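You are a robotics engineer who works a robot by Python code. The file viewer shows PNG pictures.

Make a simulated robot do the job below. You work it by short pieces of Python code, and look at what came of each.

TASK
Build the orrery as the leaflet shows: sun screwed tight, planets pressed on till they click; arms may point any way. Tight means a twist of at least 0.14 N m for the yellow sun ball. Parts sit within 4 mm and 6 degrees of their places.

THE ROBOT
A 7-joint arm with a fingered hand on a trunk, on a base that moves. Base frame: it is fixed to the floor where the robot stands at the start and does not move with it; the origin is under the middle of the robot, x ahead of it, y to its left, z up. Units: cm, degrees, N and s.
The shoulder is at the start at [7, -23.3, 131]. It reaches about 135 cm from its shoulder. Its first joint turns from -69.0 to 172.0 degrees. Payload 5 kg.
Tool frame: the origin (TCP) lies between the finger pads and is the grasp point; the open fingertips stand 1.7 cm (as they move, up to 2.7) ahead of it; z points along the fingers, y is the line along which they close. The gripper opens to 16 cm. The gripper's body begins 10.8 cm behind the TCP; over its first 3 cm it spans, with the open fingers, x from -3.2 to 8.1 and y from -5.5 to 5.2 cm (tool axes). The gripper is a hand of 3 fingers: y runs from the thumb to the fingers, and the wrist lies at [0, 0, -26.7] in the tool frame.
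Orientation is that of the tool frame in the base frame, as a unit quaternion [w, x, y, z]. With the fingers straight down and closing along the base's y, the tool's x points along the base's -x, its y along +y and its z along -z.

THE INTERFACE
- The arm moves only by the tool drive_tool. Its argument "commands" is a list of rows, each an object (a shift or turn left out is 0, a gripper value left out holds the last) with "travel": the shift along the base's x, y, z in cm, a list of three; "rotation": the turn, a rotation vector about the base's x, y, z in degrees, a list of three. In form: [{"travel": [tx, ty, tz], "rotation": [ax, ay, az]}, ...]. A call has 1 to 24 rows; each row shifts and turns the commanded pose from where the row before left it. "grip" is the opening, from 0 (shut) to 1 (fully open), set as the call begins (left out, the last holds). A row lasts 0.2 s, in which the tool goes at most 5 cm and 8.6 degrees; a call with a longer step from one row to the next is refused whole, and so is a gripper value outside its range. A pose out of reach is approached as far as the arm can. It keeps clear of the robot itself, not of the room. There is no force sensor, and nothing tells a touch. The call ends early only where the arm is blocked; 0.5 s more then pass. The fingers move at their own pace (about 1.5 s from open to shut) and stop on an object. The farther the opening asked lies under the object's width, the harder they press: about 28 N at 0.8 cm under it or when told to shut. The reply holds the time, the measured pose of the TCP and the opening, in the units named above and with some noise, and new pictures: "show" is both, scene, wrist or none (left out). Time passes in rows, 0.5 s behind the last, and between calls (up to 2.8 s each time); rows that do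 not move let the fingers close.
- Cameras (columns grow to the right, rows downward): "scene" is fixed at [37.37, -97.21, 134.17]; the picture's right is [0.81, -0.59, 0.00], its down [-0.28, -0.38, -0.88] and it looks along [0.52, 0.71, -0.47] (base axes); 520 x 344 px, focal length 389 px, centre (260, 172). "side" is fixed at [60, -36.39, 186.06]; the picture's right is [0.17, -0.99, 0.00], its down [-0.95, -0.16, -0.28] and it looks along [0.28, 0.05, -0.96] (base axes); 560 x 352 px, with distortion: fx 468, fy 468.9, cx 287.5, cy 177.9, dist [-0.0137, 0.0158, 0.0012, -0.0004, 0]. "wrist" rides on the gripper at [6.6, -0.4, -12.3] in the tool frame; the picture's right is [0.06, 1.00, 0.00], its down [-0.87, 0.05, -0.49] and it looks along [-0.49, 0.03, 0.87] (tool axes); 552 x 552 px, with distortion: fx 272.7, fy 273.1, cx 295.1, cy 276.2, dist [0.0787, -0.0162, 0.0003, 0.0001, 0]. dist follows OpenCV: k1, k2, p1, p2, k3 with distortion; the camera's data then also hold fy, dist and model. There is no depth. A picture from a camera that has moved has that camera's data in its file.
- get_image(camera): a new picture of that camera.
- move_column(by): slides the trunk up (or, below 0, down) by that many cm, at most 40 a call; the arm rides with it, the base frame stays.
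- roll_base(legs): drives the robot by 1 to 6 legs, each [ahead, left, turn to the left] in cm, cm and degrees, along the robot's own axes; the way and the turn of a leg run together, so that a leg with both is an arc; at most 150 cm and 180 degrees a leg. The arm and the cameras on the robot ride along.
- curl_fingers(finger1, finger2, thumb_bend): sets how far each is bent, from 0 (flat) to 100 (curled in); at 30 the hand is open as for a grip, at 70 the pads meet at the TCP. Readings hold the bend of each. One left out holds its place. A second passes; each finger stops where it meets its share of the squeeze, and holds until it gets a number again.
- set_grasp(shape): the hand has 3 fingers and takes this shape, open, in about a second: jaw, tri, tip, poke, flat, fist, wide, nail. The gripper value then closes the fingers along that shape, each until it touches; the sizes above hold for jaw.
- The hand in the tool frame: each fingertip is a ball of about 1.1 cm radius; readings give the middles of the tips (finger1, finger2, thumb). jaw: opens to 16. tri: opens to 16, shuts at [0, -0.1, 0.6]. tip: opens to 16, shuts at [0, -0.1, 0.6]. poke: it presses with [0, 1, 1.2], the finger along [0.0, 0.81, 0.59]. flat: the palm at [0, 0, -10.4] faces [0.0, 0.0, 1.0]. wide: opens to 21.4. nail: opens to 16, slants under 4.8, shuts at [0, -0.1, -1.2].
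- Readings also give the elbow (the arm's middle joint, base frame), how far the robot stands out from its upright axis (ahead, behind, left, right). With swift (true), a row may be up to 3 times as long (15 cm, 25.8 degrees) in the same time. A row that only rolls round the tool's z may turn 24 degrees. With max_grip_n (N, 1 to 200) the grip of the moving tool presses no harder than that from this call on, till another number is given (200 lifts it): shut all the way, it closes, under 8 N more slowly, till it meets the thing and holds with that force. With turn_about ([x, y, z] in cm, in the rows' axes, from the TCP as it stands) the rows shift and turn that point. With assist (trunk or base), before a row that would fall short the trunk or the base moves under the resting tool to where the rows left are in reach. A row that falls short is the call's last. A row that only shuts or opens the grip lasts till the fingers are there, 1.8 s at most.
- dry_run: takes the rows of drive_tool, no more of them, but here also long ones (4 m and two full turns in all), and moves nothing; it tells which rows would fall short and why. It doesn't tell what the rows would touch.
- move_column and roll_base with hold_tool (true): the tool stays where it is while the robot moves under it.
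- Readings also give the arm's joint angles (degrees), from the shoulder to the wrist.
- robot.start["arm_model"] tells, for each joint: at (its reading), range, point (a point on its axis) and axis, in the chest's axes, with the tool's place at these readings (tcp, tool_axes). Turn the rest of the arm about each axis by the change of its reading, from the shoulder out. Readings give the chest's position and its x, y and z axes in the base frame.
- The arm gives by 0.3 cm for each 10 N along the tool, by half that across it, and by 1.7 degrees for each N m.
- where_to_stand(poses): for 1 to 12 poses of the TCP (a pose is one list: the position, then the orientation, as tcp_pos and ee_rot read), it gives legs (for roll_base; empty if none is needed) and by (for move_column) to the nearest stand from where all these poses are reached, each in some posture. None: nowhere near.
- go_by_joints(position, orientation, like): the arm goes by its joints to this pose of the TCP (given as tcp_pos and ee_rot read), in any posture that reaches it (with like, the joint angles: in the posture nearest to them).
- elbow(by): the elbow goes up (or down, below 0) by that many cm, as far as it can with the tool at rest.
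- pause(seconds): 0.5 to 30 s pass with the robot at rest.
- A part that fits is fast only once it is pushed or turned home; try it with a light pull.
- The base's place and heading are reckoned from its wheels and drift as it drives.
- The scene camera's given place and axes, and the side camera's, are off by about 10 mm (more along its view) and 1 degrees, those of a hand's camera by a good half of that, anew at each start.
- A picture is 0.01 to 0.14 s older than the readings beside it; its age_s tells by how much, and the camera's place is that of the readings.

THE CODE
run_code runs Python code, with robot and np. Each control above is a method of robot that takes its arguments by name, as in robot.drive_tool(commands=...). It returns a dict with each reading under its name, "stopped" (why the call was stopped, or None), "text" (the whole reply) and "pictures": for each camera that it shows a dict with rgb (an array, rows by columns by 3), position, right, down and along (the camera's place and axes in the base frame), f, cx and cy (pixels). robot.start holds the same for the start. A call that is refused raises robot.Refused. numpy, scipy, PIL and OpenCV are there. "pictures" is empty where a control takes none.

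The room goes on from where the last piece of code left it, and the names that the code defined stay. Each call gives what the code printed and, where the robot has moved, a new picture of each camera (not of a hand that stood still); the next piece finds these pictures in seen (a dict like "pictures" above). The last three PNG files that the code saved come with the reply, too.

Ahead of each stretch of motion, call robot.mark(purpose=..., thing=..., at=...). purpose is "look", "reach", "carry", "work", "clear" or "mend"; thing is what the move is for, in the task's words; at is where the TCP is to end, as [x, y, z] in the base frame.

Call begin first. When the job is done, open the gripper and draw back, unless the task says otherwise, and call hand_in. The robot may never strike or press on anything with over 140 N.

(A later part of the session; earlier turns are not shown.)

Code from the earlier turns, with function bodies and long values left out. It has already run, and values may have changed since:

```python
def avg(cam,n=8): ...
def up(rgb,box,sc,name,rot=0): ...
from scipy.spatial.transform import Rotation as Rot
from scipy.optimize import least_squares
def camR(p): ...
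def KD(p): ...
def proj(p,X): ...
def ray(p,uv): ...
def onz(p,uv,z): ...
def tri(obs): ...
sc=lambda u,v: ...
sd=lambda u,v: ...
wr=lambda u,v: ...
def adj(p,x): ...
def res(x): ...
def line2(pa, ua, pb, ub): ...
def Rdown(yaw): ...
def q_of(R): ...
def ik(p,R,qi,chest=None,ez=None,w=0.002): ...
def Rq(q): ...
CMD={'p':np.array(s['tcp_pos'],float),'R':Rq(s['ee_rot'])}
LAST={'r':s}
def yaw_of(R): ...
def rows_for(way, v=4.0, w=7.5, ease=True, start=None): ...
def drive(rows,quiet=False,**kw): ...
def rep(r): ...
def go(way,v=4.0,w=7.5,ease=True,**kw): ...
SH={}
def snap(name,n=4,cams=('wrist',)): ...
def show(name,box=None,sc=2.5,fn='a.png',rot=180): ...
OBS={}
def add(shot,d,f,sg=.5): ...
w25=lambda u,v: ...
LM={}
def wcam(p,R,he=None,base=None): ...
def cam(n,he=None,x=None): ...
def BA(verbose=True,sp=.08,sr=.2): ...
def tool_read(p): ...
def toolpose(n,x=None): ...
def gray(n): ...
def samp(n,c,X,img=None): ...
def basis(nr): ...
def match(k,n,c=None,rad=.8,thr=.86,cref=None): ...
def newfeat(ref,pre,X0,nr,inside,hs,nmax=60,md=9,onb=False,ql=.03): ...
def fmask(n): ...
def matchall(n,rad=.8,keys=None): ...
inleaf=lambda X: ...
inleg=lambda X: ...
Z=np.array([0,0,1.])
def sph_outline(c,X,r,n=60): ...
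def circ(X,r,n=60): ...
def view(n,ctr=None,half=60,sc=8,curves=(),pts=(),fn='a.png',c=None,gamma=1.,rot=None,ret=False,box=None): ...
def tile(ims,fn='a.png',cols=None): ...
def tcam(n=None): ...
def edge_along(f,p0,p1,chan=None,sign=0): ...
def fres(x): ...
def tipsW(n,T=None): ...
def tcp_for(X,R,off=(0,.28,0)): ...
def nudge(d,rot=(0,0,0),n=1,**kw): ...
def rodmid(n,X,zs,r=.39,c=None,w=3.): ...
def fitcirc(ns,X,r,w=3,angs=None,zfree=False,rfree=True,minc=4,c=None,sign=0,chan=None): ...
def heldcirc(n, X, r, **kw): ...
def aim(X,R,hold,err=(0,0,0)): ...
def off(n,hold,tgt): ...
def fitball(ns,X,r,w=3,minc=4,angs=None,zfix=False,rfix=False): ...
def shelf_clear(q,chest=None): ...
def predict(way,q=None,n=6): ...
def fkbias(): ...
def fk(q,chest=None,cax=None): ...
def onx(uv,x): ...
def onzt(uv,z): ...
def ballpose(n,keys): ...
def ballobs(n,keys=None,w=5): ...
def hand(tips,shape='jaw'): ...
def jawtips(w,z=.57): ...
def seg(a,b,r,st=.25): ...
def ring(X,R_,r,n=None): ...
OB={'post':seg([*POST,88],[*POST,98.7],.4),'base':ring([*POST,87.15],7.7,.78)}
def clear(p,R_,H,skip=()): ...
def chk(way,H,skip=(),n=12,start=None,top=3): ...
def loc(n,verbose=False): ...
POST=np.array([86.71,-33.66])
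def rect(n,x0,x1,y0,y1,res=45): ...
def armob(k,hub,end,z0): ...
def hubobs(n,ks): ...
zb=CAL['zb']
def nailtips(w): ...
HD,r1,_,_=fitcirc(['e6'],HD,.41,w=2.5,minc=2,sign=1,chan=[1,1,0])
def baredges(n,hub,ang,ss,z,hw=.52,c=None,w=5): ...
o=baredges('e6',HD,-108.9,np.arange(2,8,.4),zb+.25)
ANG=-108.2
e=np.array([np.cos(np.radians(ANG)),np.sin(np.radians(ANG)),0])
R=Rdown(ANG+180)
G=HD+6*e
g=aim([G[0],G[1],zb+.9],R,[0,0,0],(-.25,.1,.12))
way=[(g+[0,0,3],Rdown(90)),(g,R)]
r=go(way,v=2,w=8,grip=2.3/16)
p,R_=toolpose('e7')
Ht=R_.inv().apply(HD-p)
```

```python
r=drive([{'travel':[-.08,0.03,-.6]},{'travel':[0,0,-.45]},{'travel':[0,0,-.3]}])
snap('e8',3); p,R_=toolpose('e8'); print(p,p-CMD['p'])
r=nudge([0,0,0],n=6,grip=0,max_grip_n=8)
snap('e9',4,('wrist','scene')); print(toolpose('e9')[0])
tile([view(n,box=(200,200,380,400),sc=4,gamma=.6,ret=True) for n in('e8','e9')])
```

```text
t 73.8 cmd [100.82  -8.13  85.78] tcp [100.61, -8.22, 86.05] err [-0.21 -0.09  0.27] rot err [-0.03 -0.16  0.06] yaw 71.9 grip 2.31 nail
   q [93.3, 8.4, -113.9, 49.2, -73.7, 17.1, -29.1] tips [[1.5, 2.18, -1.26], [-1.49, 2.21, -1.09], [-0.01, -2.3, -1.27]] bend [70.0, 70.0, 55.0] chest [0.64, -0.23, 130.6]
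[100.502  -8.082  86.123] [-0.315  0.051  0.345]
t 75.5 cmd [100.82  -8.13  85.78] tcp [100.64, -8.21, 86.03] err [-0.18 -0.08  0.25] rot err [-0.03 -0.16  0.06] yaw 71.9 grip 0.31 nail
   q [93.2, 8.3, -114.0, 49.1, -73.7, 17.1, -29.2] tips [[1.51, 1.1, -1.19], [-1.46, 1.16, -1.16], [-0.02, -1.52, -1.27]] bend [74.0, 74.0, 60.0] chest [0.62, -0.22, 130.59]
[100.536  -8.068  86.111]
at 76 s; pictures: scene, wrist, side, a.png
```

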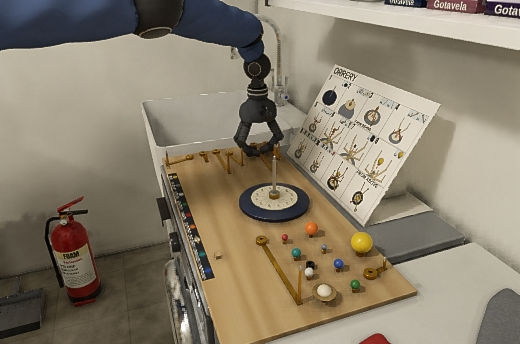

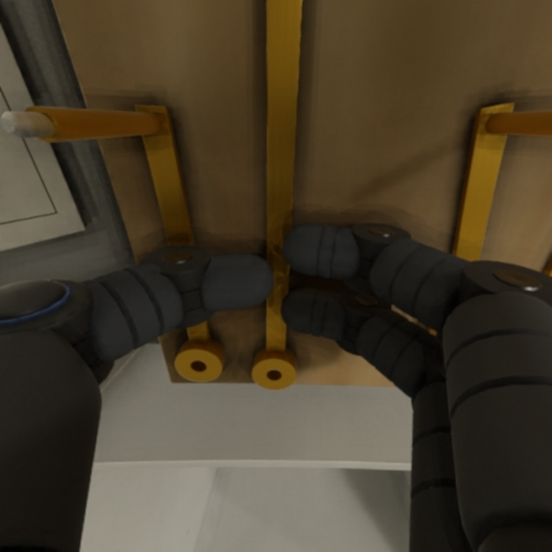

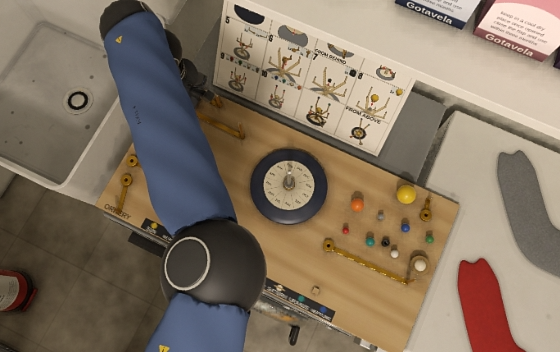

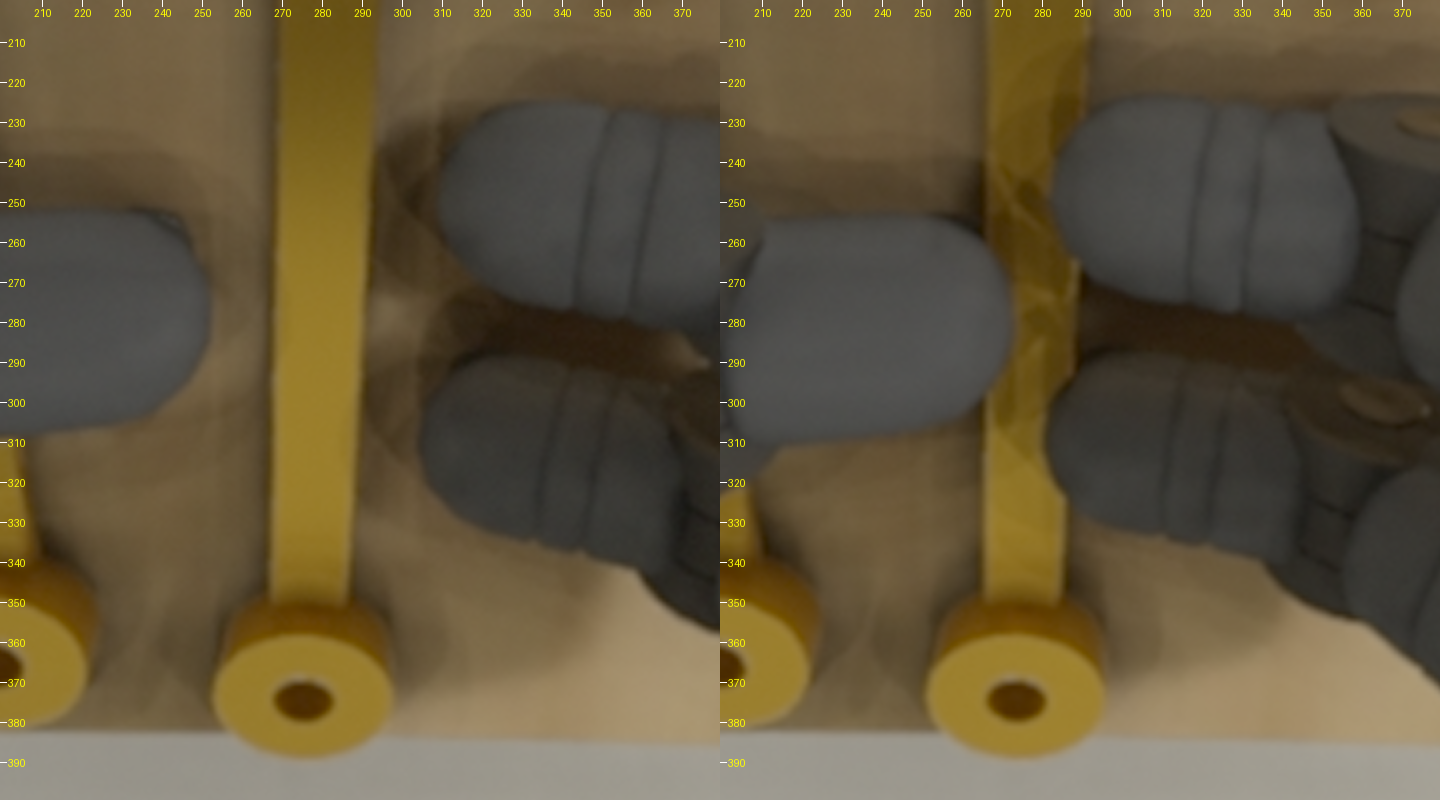

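```python
r=drive([{'travel':[0,0,z]} for z in(.2,.3,.4,.5,.6)])
snap('e10',6,('wrist','scene','side')); print(toolpose('e10')[0])
for n in('e8','e9','e10'):
    print(n,heldcirc(n,[-6.2,0,-1.08],.41,w=5,minc=2,sign=1,chan=[1,1,0]))
    o=baredges(n,[-6.2,0],0,np.r_[2:3:.5,9:13:.5],-.45,c=tcam(),w=8); print(o.T)
tile([view(n,box=(200,200,380,400),sc=3.6,gamma=.6,ret=True) for n in('e9','e10')]+[view(n,box=(235,125,295,185),sc=12,gamma=.7,ret=True) for n in('e9_scene','e10_scene')],cols=2)
```

```text
t 77.6 cmd [100.82  -8.13  87.78] tcp [100.61, -8.01, 87.86] err [-0.21  0.12  0.08] rot err [-0.05 -0.32  0.06] yaw 71.9 grip 0.26 nail
   q [94.4, 8.4, -114.1, 49.8, -74.2, 17.7, -28.8] tips [[1.51, 1.1, -1.19], [-1.46, 1.16, -1.16], [-0.02, -1.52, -1.27]] bend [74.0, 74.0, 60.0] chest [0.7, -0.32, 130.95]
[100.715  -7.968  88.048]
e8 (array([-6.078, -0.045, -1.08 ]), np.float64(0.3879439766393568), np.float64(0.004900914982851723), 60)
[[ 2.     2.5    9.     9.5   10.    10.5   11.    11.5   12.    12.5  ]
 [-0.034 -0.029 -0.023 -0.032 -0.027 -0.011 -0.014 -0.011 -0.03  -0.008]
 [ 0.952  0.974  0.978  0.98   0.982  0.959  0.961  0.962  0.99   0.959]]
e9 (array([-6.081, -0.136, -1.08 ]), np.float64(0.388403923635838), np.float64(0.005062366716517774), 60)
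[[ 2.     2.5    9.     9.5   10.    10.5   11.    11.5   12.    12.5  ]
 [-0.134 -0.135 -0.137 -0.136 -0.127 -0.131 -0.133 -0.137 -0.137 -0.146]
 [ 0.941  0.944  0.958  0.977  0.998  0.967  0.962  0.969  0.95   0.992]]
e10 (array([-6.071, -0.195, -1.08 ]), np.float64(0.3892602734837625), np.float64(0.009355737027099464), 60)
[[ 2.     2.5    9.     9.5   10.    10.5   11.    11.5   12.    12.5  ]
 [-0.168 -0.175 -0.168 -0.173 -0.173 -0.175 -0.172 -0.179 -0.179 -0.175]
 [ 0.92   0.911  0.966  0.969  0.958  0.962  0.957  0.961  0.972  0.971]]
at 78 s; pictures: scene, wrist, side, a.png
```

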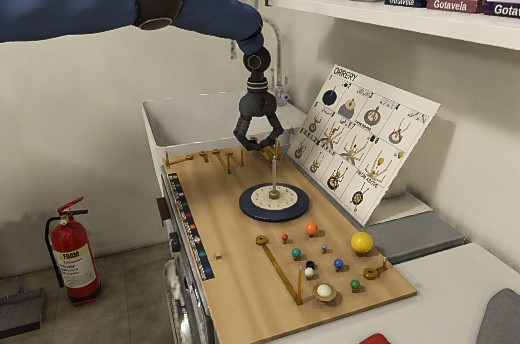

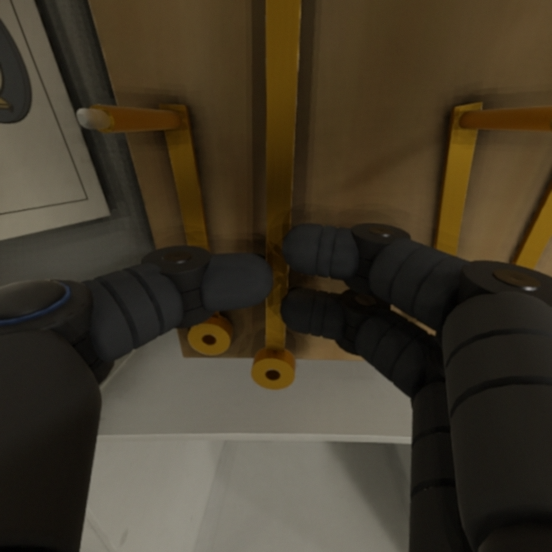

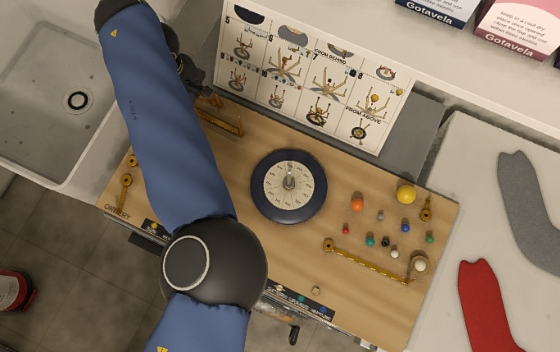

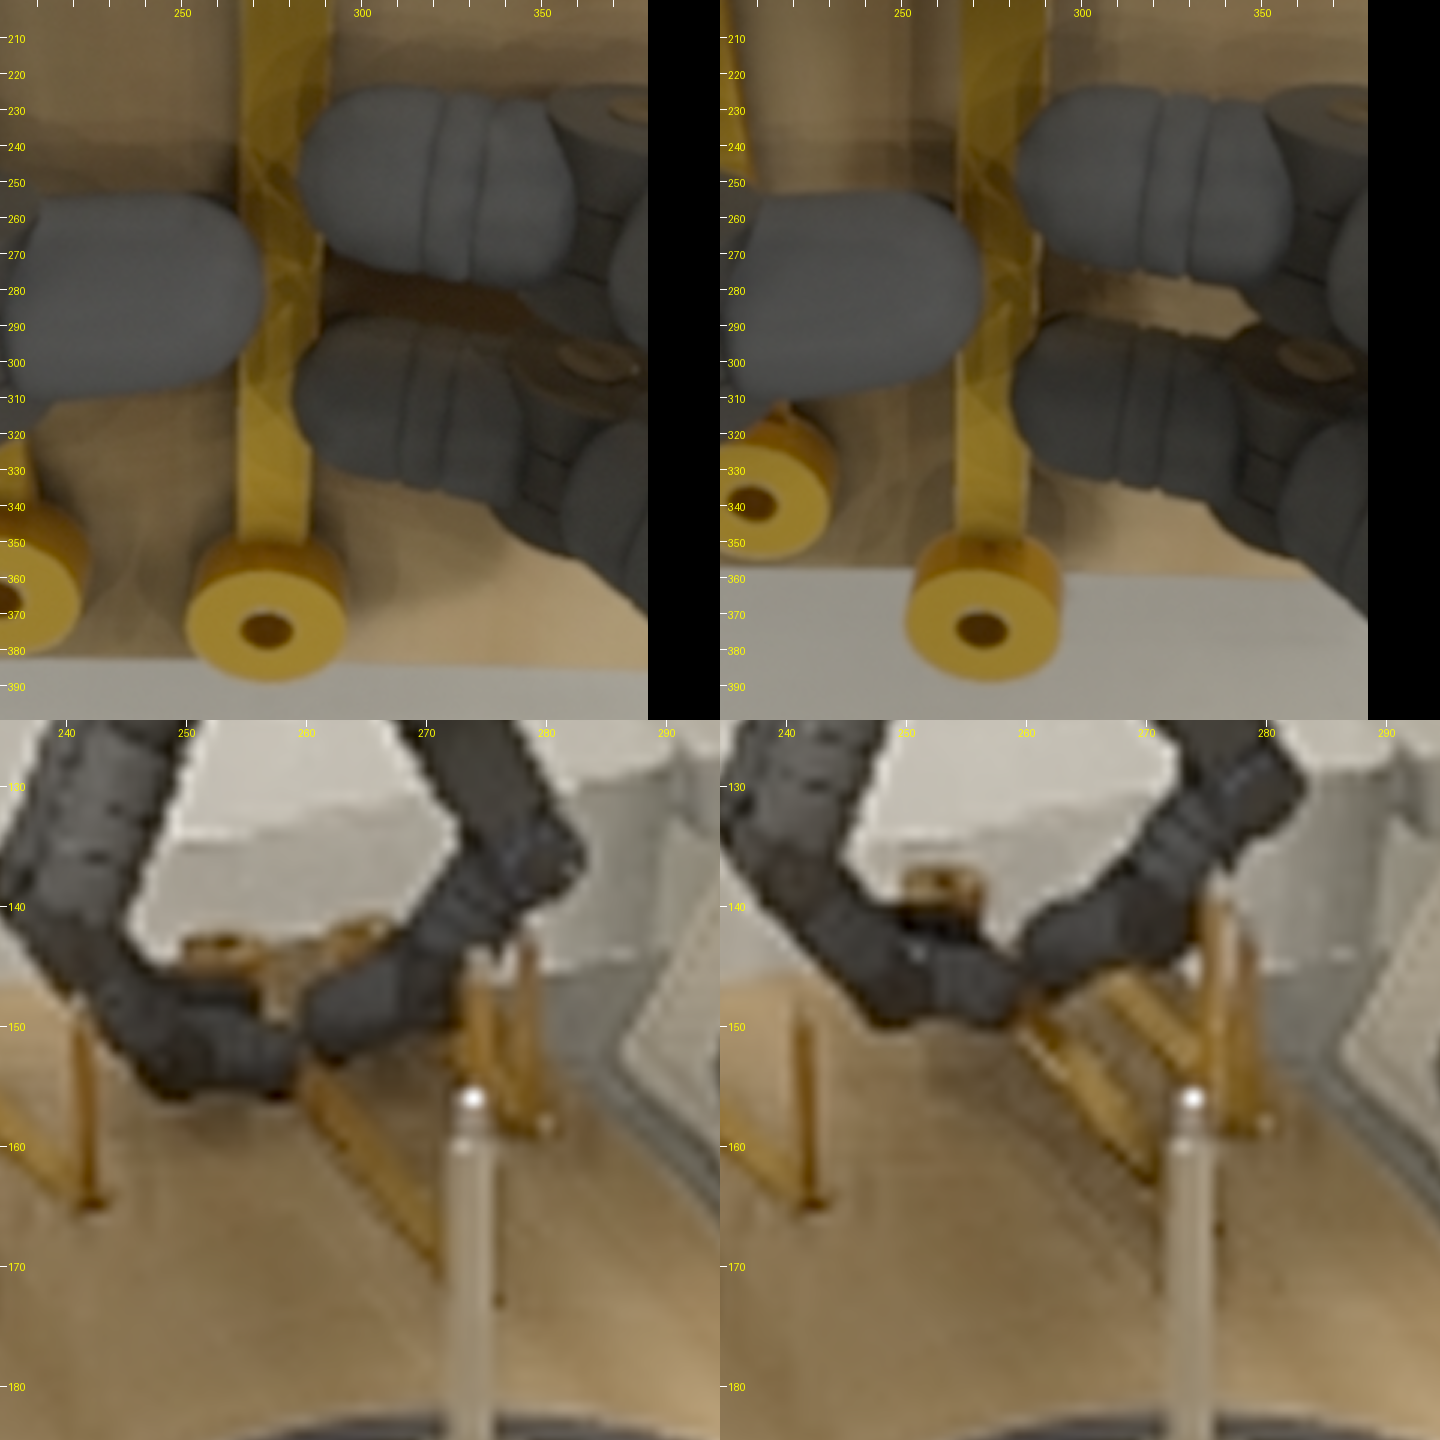

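```python
def armpts(L,ph,d,y0,zbot,roll=0,pitch=0,yw=0):
    # held arm in the tool frame: hub at -x; returns hub-bottom point and rotation (arm frame: x along bar, z down)
    Rr=Rot.from_euler('xyz',[roll,pitch,yw],degrees=True); O=np.array([0,y0,zbot]); return O+Rr.apply([-d,0,0]),Rr
def armsph(L,ph,hb,Rr):
    S=np.r_[ring([0,0,-.42],.85,.43),seg([0,0,-.1],[L,0,-.1],.4),seg([L,0,-.3],[L,0,-ph+.2],.3)]
    S[:,:3]=hb+Rr.apply(S[:,:3]); return S
LD=19.95
ims=[]
for n in('e10_scene','e10_side'):
    p,R_=toolpose('e10'); cv=[]
    for roll in(0,-4,-8):
        hb,Rr=armpts(LD,8.6,6.08,-.17,-.24,roll); cv.append(p+R_.apply(hb+Rr.apply(np.c_[np.full(12,LD),np.zeros(12),-np.linspace(.2,8.6,12)])))
    ims.append(view(n,cv[0][6],18,20,cv,gamma=.7,ret=True))
tile(ims)
c=tcam()
def hubfit(n,X0,r=1.22,angs=np.r_[95:266:5]):
    Y,rr,e,m=heldcirc(n,X0,r,w=3,minc=1.5,chan=[.5,.5,-1.5],sign=-1,angs=angs); return Y,rr,e,m
tile([view(n,(275,368),30,12,[circ([-6.08,y,-1.08],1.22),circ([-6.08,y,-.24],1.25)],c=c,gamma=.6,ret=True) for n,y in(('e9',-.136),('e10',-.195))],'b.png')
```

```text
at 78 s; pictures: a.png, b.png
```

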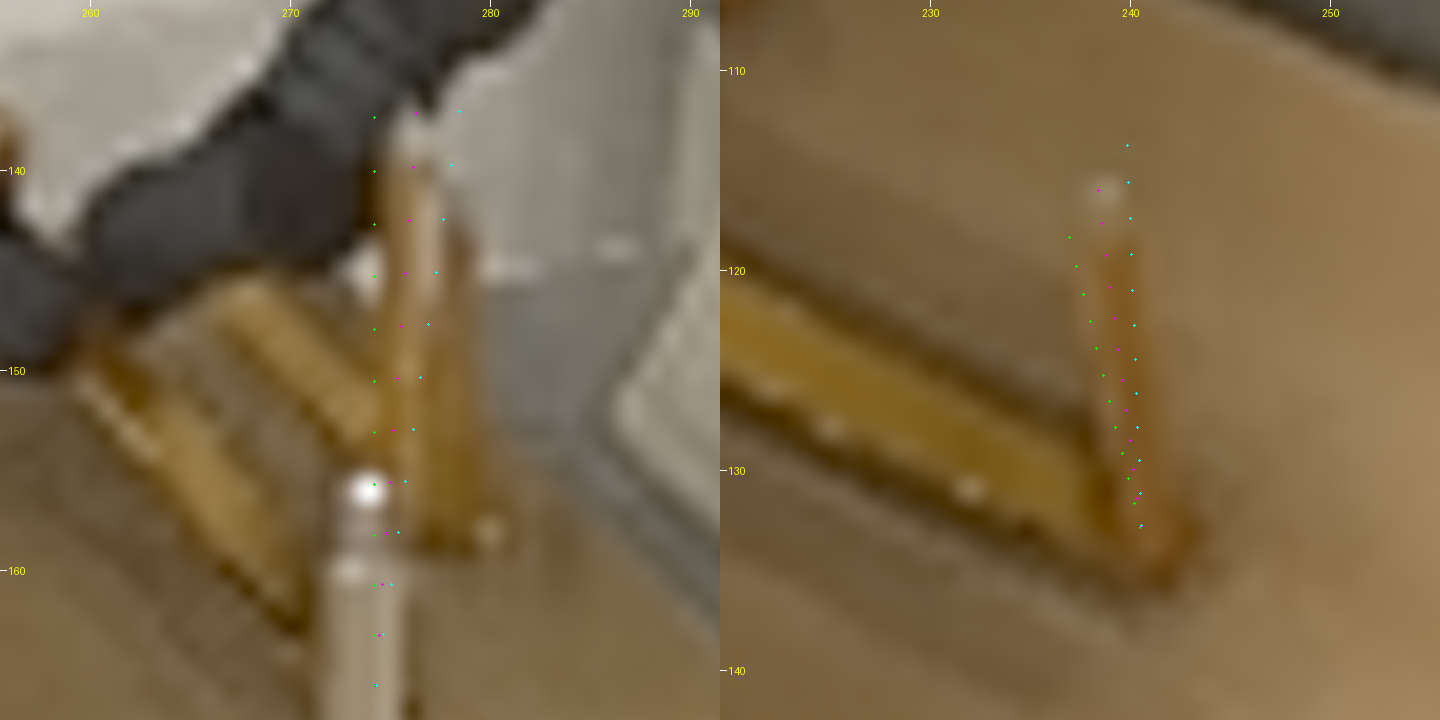

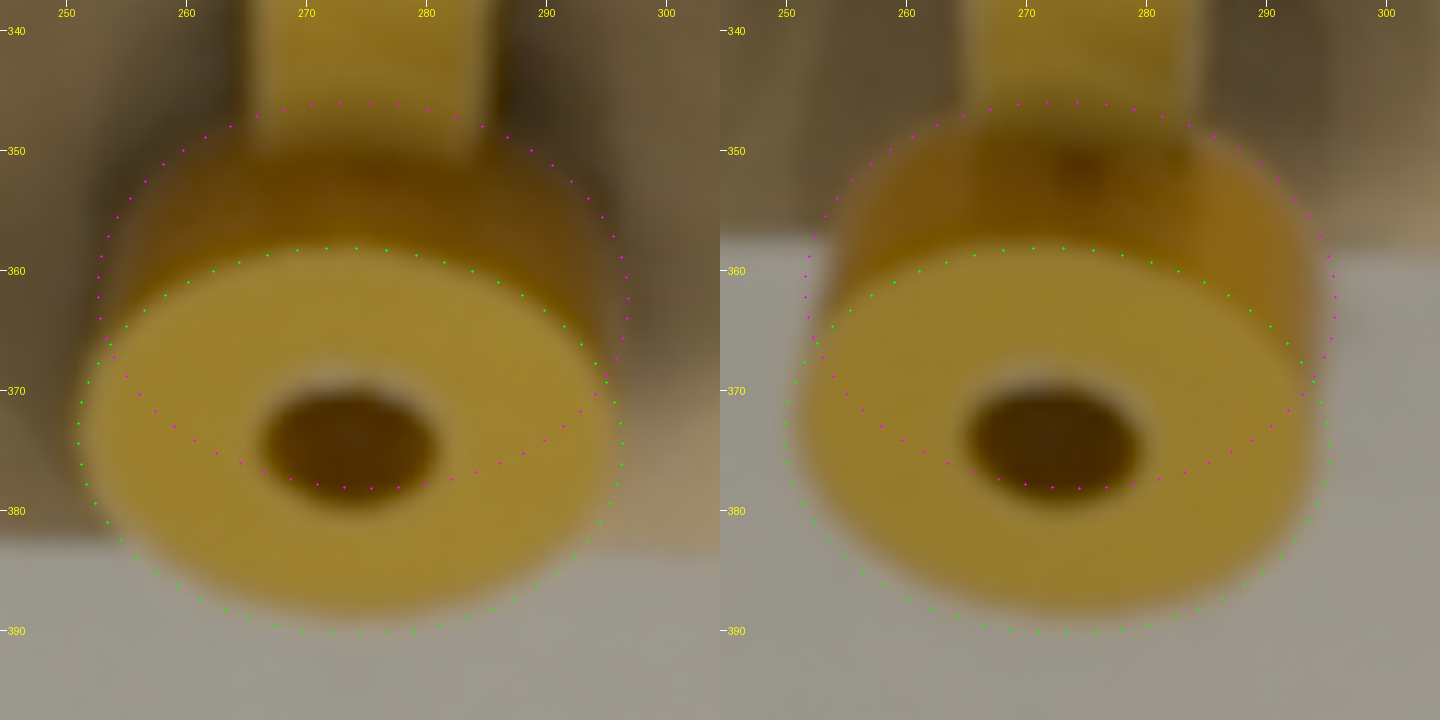

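```python
for k in('armD','risD'): OB.pop(k,None)
LM.pop('hD0',None)
hb,Rr=armpts(LD,8.6,6.08,-.16,-.24,-3.7); print(hb)
H=np.r_[hand(LAST['r']['fingertips'],'nail'),armsph(LD,8.6,hb,Rr)]
R=Rdown(-50)*Rr.inv(); g=aim([*POST,100.1],R,hb,(-.2,0,.12))
way=[([100,-8,90.5],Rdown(71.5)),([97,-9,95],Rdown(66)),([90,-15,100.3],Rdown(35)*Rr.inv()),(g+[0,0,.3],R)]
chk(way,H); predict(way)
robot.mark(purpose='carry',thing='Neptune arm (longest)',at=[float(g[0]),float(g[1]),89.3])
r=go(way[:3],v=2.2,w=6)
snap('f1',6,('wrist','scene','side')); loc('f1')
def risview(n,L,ph,d,y0,rolls=(0,-4,-8),pitch=0,zbot=-.24,cams=('scene','side'),half=24):
    ims=[]; p,R_=toolpose(n)
    for cn in cams:
        cv=[]
        for roll in rolls:
            hb,Rr=armpts(L,ph,d,y0,zbot,roll,pitch); cv.append(p+R_.apply(hb+Rr.apply(np.c_[np.full(12,L),np.zeros(12),-np.linspace(.2,ph,12)])))
        ims.append(view(n+'_'+cn,cv[0][6],half,360/half,cv,gamma=.7,ret=True))
    return ims
print(heldcirc('f1',[-6.08,-.2,-1.08],.41,w=4,minc=2,sign=1,chan=[1,1,0]))
tile(risview('f1',LD,8.6,6.08,-.16))
```

```text
[-6.08 -0.16 -0.24]
 -> [100.   -8.   90.5] [('armC', 1.91), ('risE', 3.41), ('risC', 3.43)]
 -> [97 -9 95] [('risC', 3.85), ('risE', 3.88), ('armC', 4.66)]
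 -> [ 90.  -15.  100.3] [('risE', 4.74), ('risC', 5.99), ('risF', 6.09)]
 -> [ 83.1 -28.9 100. ] [('post', 0.89), ('risF', 7.47), ('risE', 9.09)]
[100.   -8.   90.5] 72 q [  96.    9. -113.   52.  -76.   18.  -28.] err 0.0 shelf 2.9
[97 -9 95] 66 q [  99.   14. -110.   61.  -78.   16.  -19.] err 0.0 shelf 3.2
[ 90.  -15.  100.3] 35 q [ 102.   25. -105.   80.  -84.    9.   19.] err 0.0 shelf 5.6
[ 83.1 -28.9 100. ] -50 q [ 106.   38. -109.   90.  -84.   13.  100.] err 0.0 shelf 10.1
t 80.1 cmd [ 90.  -15.  100.3] tcp [89.84, -14.72, 100.44] err [-0.16  0.28  0.14] rot err [-0.34 -0.15 -0.2 ] yaw 34.8 grip 0.21 nail
   q [110.2, 22.1, -118.6, 82.8, -73.4, 17.0, 24.2] tips [[1.49, 1.08, -1.05], [-1.46, 1.16, -1.16], [-0.08, -1.43, -1.32]] bend [74.0, 74.0, 60.0] chest [0.63, -0.34, 130.84]
f1 feats 5 0 tool [ 89.78 -14.77 100.62] -cmd [-0.22  0.23  0.32] rot-cmd [-0.24 -0.29 -0.31]
(array([-6.066, -0.127, -1.08 ]), np.float64(0.3793826413100459), np.float64(0.00818178495033231), 60)
at 80 s; pictures: scene, wrist, side, a.png
```

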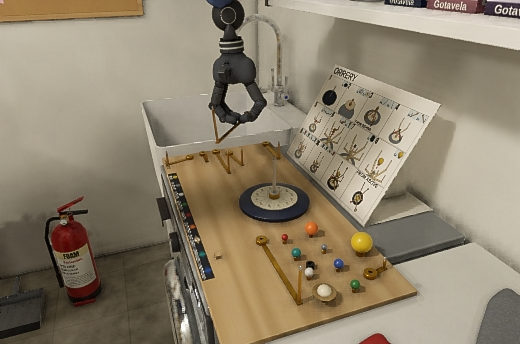

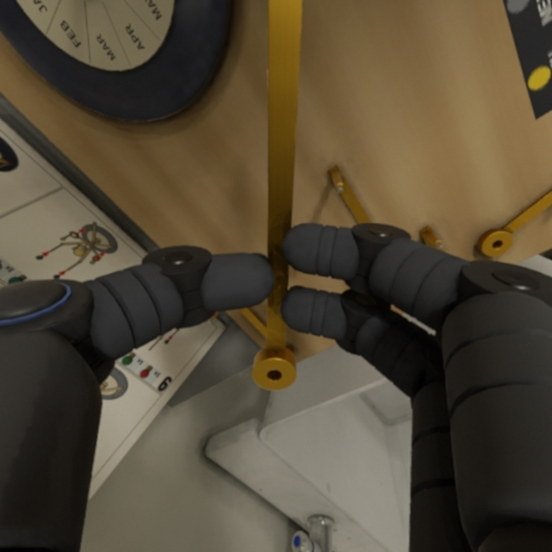

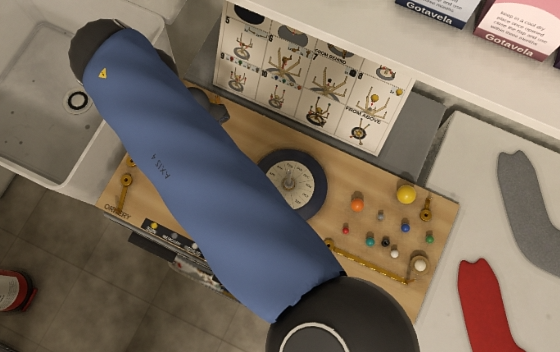

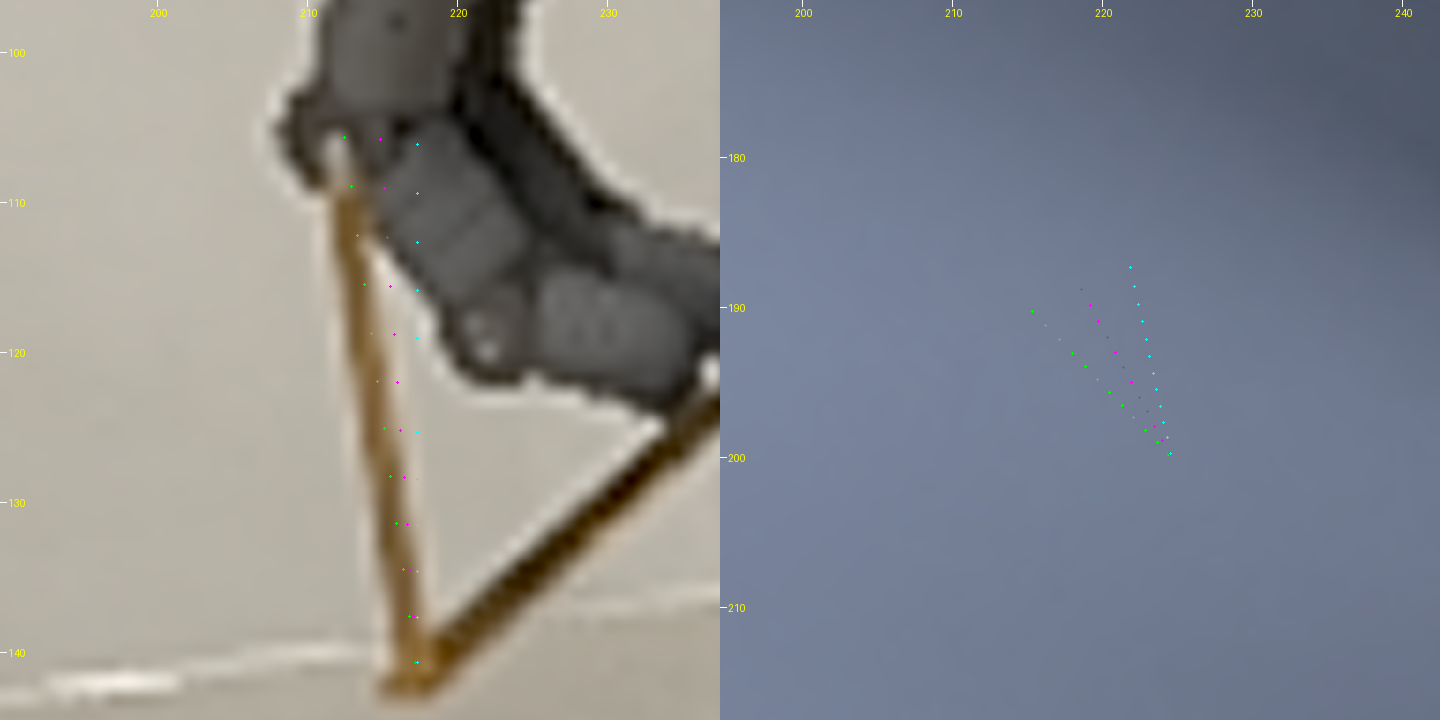

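```python
hb=np.array([-6.07,-.15,-.24]); R=Rdown(-50); g=aim([*POST,100.0],R,hb,(-.2,0,.12))
r=go([(g,R)],v=2.2,w=6.5)
snap('f2',6,('wrist','scene','side')); loc('f2')
Y,r1,_,_=heldcirc('f2',[-6.08,-.2,-1.08],.41,w=4,minc=2,sign=1,chan=[1,1,0]); print(Y,r1)
o=baredges('f2',[-6.2,0],0,np.r_[2:3:.5,9:13:.5],-.45,c=tcam(),w=8); print(o.T)
d,h=off('f2',hb,POST)
tile(risview('f2',LD,8.6,6.08,-.16)+[view('f2',h-[0,0,1],36,10,[circ(h+[0,0,.84],1.2),circ(h+[0,0,.84],.41,20),circ([*POST,98],.39,20),circ([*POST,96],.39,20)],gamma=.6,ret=True),view('f2_scene',h,15,24,[circ(h+[0,0,.84],1.2),circ(h,1.2),circ([*POST,99],.16,20)],gamma=.6,ret=True)],cols=2)
```

```text
t 83.8 cmd [ 83.12 -28.91  99.64] tcp [82.85, -28.87, 99.65] err [-0.27  0.04  0.01] rot err [-0.36  0.04  0.05] yaw -50.0 grip 0.21 nail
   q [113.1, 37.6, -121.3, 94.3, -72.3, 16.4, 104.1] tips [[1.49, 1.08, -1.05], [-1.46, 1.16, -1.16], [-0.08, -1.43, -1.32]] bend [74.0, 74.0, 60.0] chest [0.61, -0.57, 130.86]
f2 feats 57 3 tool [ 82.9  -28.87  99.73] -cmd [-0.22  0.04  0.09] rot-cmd [-0.16  0.09  0.1 ]
[-6.076 -0.152 -1.08 ] 0.36956914553861137
[[ 2.     2.5    9.     9.5   10.    10.5   11.    11.5   12.    12.5  ]
 [-0.127 -0.132 -0.131 -0.133 -0.123 -0.108 -0.114 -0.113 -0.113 -0.113]
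 [ 0.95   0.947  0.977  0.997  0.985  0.954  0.951  0.954  0.964  0.97 ]]
held point [ 86.7   -33.611  99.981] to go [ 0.01  -0.049] tilt [0.09 0.16]
at 84 s; pictures: scene, wrist, side, a.png
```

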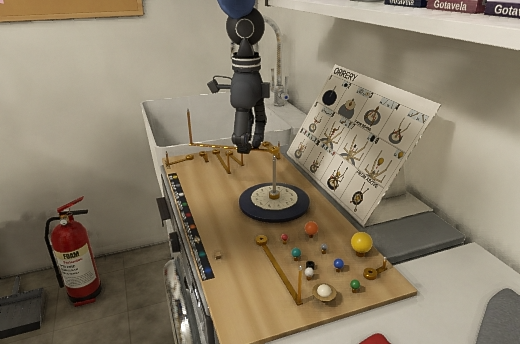

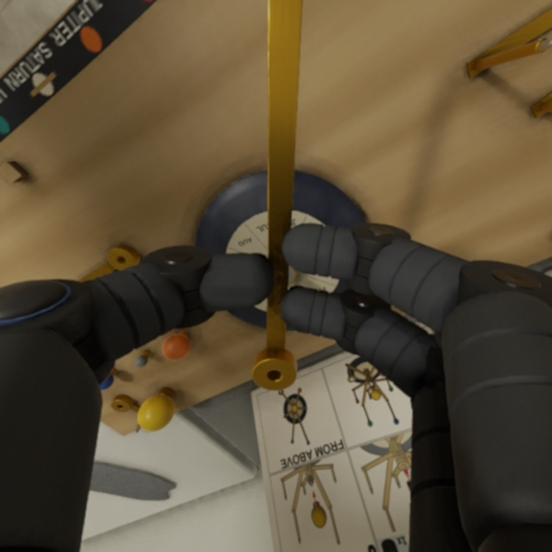

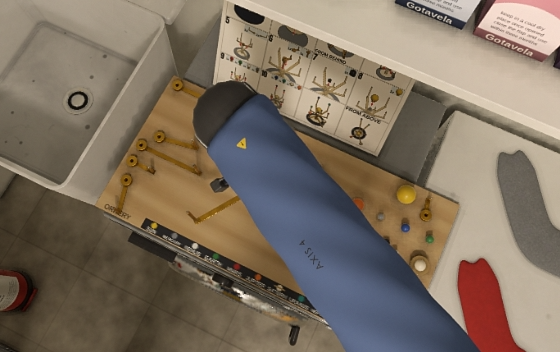

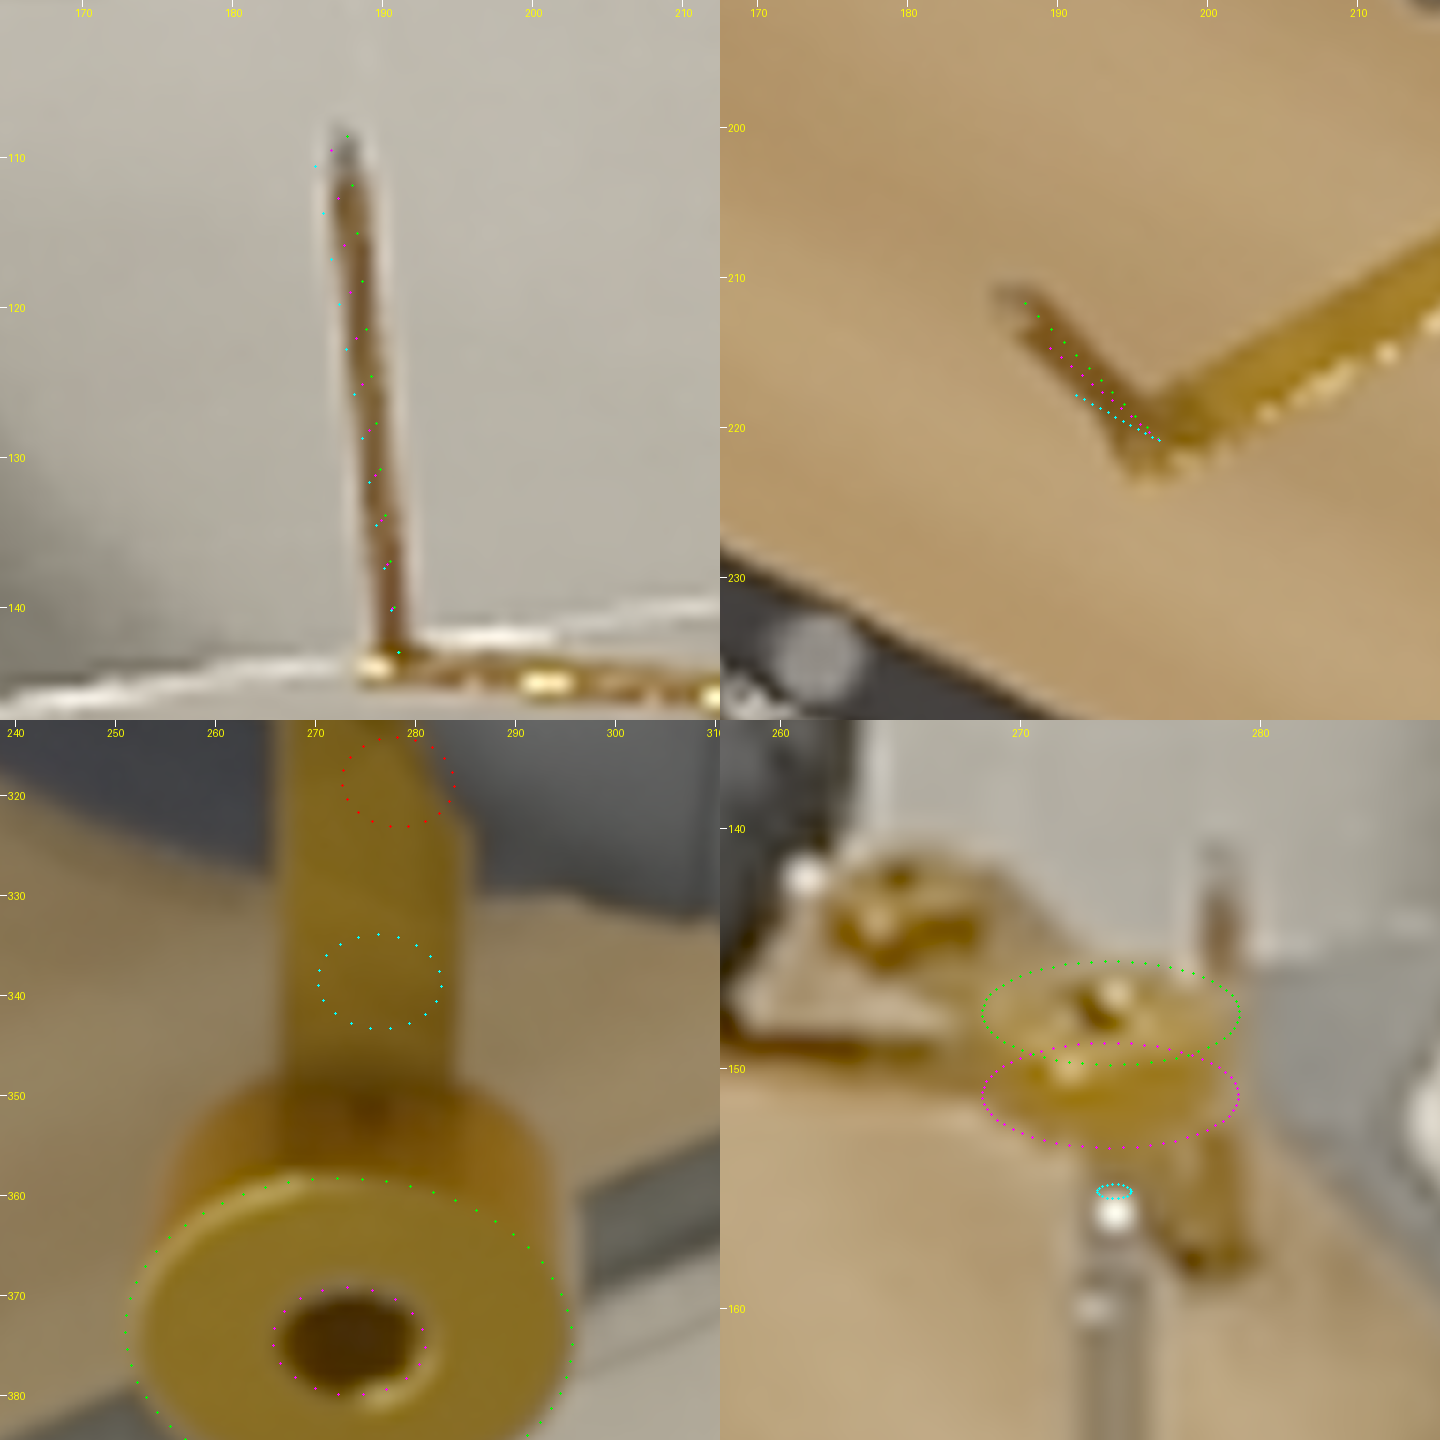

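```python
r=drive([{'travel':[d[0],d[1],-.5]}]+[{'travel':[0,0,-z]} for z in(.5,.4,.4,.4,.5,.5)])
snap('f3',4,('wrist','scene')); loc('f3')
Y,r1,_,_=heldcirc('f3',[-6.08,-.15,-1.08],1.17,w=4,minc=2); print(Y,r1,heldcirc('f2',[-6.08,-.15,-1.08],1.17,w=4,minc=2))
d,h=off('f3',hb,POST)
tile(risview('f3',LD,8.6,6.08,-.16,cams=('scene',))+[view('f3',h+[0,0,.84],36,10,[circ(h+[0,0,.84],1.2),circ([*POST,99],.16,20)],gamma=.6,ret=True)],cols=2)
```

```text
t 85.5 cmd [ 83.13 -28.96  96.44] tcp [82.91, -28.87, 96.57] err [-0.22  0.09  0.13] rot err [-0.36  0.04  0.2 ] yaw -49.8 grip 0.09 nail
   q [110.9, 37.4, -122.0, 93.9, -70.4, 14.6, 104.3] tips [[1.49, 0.63, -1.45], [-1.46, 1.16, -1.16], [-0.08, -1.43, -1.32]] bend [76.0, 74.0, 61.0] chest [0.68, -0.56, 131.06]
f3 feats 50 3 tool [ 83.01 -28.92  96.59] -cmd [-0.12  0.05  0.15] rot-cmd [-0.34 -0.05  0.13]
[-6.228 -0.174 -1.08 ] 1.2670867257138814 (array([-6.049, -0.146, -1.08 ]), np.float64(1.21145619356181), np.float64(0.013525545159364327), 59)
held point [ 86.807 -33.654  96.858] to go [-0.097 -0.006] tilt [-0.05  0.34]
at 86 s; pictures: scene, wrist, side, a.png
```

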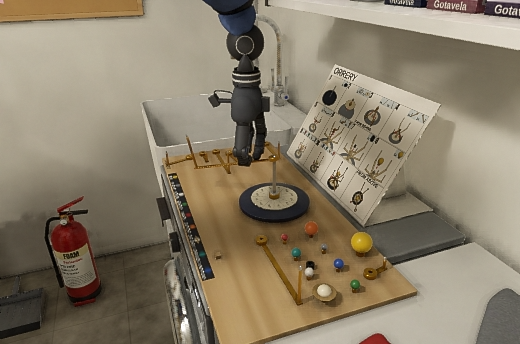

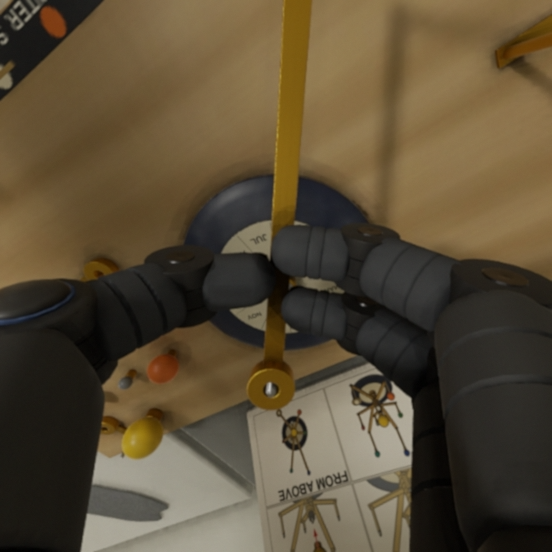

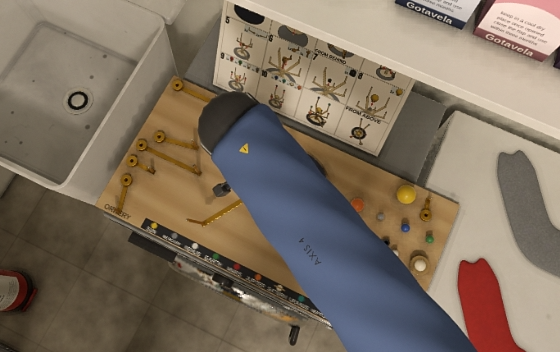

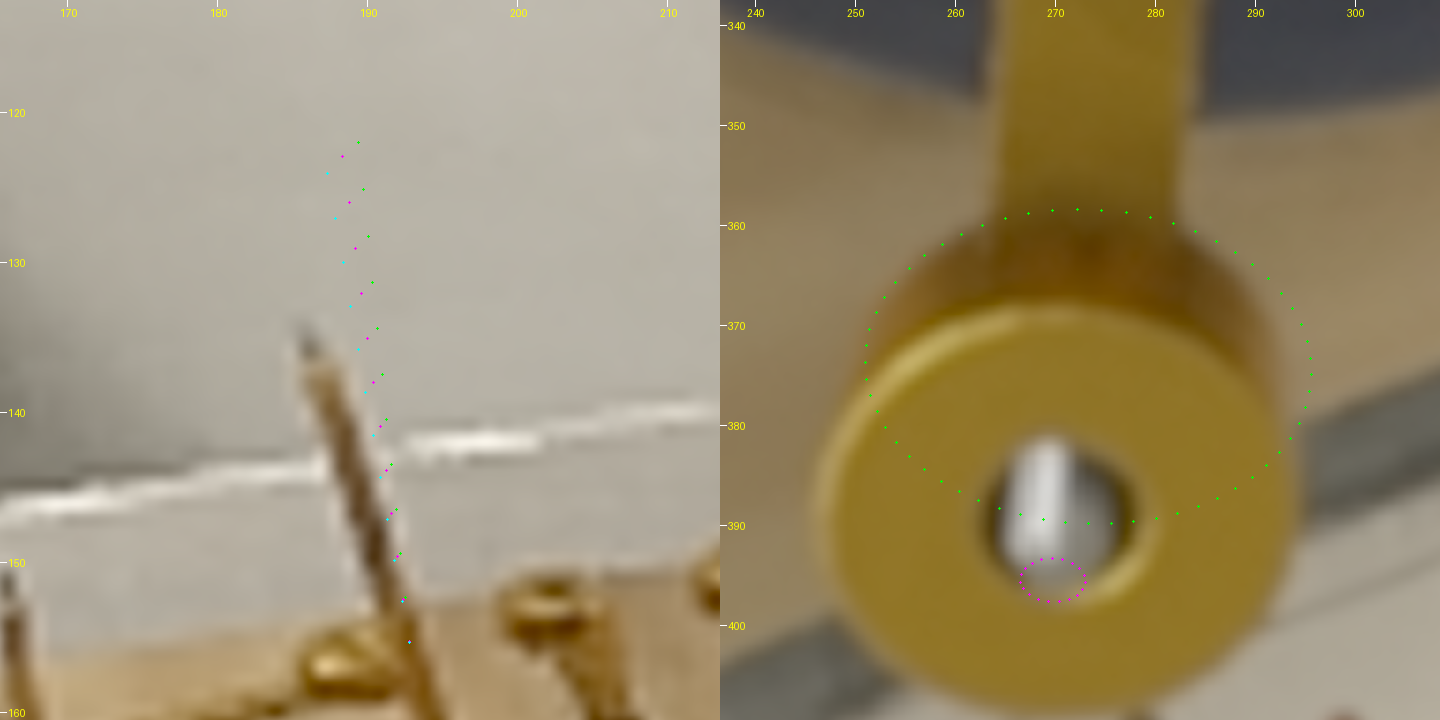

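```python
def armedges(n,hb,Rr,w=4,ss=np.r_[1.6:3.1:.3,8.6:14:.5],hbm=True):
    c=tcam(); f=SH[n]['f32']; E=[]
    for a in np.radians(np.arange(0,360,8)):
        d=np.array([np.cos(a),np.sin(a),0]); C=hb+Rr.apply([0,0,-.82]); q=proj(c,C+Rr.apply(d*1.2))[0]; m=proj(c,C)[0]; nn=(q-m)/np.linalg.norm(q-m)
        e=edge_along(f,q-nn*w,q+nn*w)
        if e and e[1]>2: E.append(('c',e[0]))
    for s_ in ss:
        for sg in(-1,1):
            C=hb+Rr.apply([s_,0,-.2]); q=proj(c,C+Rr.apply([0,sg*.485,0]))[0]; m=proj(c,C)[0]
            if not(3<m[1]<548) or (215<m[1]<338 and hbm): continue
            nn=(q-m)/np.linalg.norm(q-m); e=edge_along(f,q-nn*w,q+nn*w,chan=[.5,.5,-1.5],sign=-1)
            if e and e[1]>2: E.append((sg,e[0]))
    return E
def armfit(n,x0,pts=(),L=LD,ph=8.6,prior_roll=3.,ws=(6,3),**kw):
    c=tcam(); x=np.array(x0,float); p,R_=toolpose(n)
    for w in ws:
        E=armedges(n,x[:3],Rot.from_euler('xyz',x[3:],degrees=True),w,**kw); D_=ray(c,np.array([e[1] for e in E])); ty=[e[0] for e in E]
        def f(x):
            Rr=Rot.from_euler('xyz',x[3:],degrees=True); o=Rr.inv().apply(c['position']-x[:3]); d=Rr.inv().apply(D_); r=[]
            for t,dd in zip(ty,d):
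                if t=='c': Y=o+dd*(-.82-o[2])/dd[2]; r.append((np.hypot(Y[0],Y[1])-HUBR)/.02)
                else: Y=o+dd*(-.2-o[2])/dd[2]; r.append((Y[1]-t*BARH)/.015)
            for cn,h_,uv in pts: r+=list((proj(cam(n+'_'+cn),p+R_.apply(x[:3]+Rr.apply([L,0,-h_])))[0]-uv)/.3)
            r.append(x[3]/prior_roll); return np.array(r)
        o=least_squares(f,x,loss='soft_l1'); x=o.x
    return x,np.median(np.abs(o.fun)),len(E)
HUBR=1.21;BARH=.485
print(armfit('f2',[-6.07,-.15,-.24,0,0,0],[('scene',8.6,(187.5,108.3))]))
x,e,m=armfit('f3',[-6.1,-.25,-1.3,0,-9,1.8],[('scene',8.6,(185.7,134.4))]); print(x,e,m)
p,R_=toolpose('f3'); Rr=Rot.from_euler('xyz',x[3:],degrees=True); print('hub bottom world',p+R_.apply(x[:3]),'POST',POST)
c=tcam(); C=lambda r_,z:x[:3]+Rr.apply(circ([0,0,z],r_,40))
tile([view('f3',box=(220,220,340,420),sc=5,curves=[C(1.21,-.82),C(.41,-.82),x[:3]+Rr.apply([[s_,sg*.485,-.2] for s_ in np.arange(1.3,12,.2) for sg in(-1,1)])],c=c,gamma=.6,ret=True),view('f3_scene',box=(225,130,295,185),sc=12,gamma=.6,ret=True)])
```

```text
(array([-6.108, -0.138, -0.204,  4.202, -0.306,  0.035]), np.float64(1.0103540911382103), 71)
[ -6.103  -0.231  -1.305   0.863 -13.012   1.67 ] 0.6210288869155867 75
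hub bottom world [ 86.765 -33.725  97.923] POST [ 86.71 -33.66]
at 86 s; pictures: a.png
```

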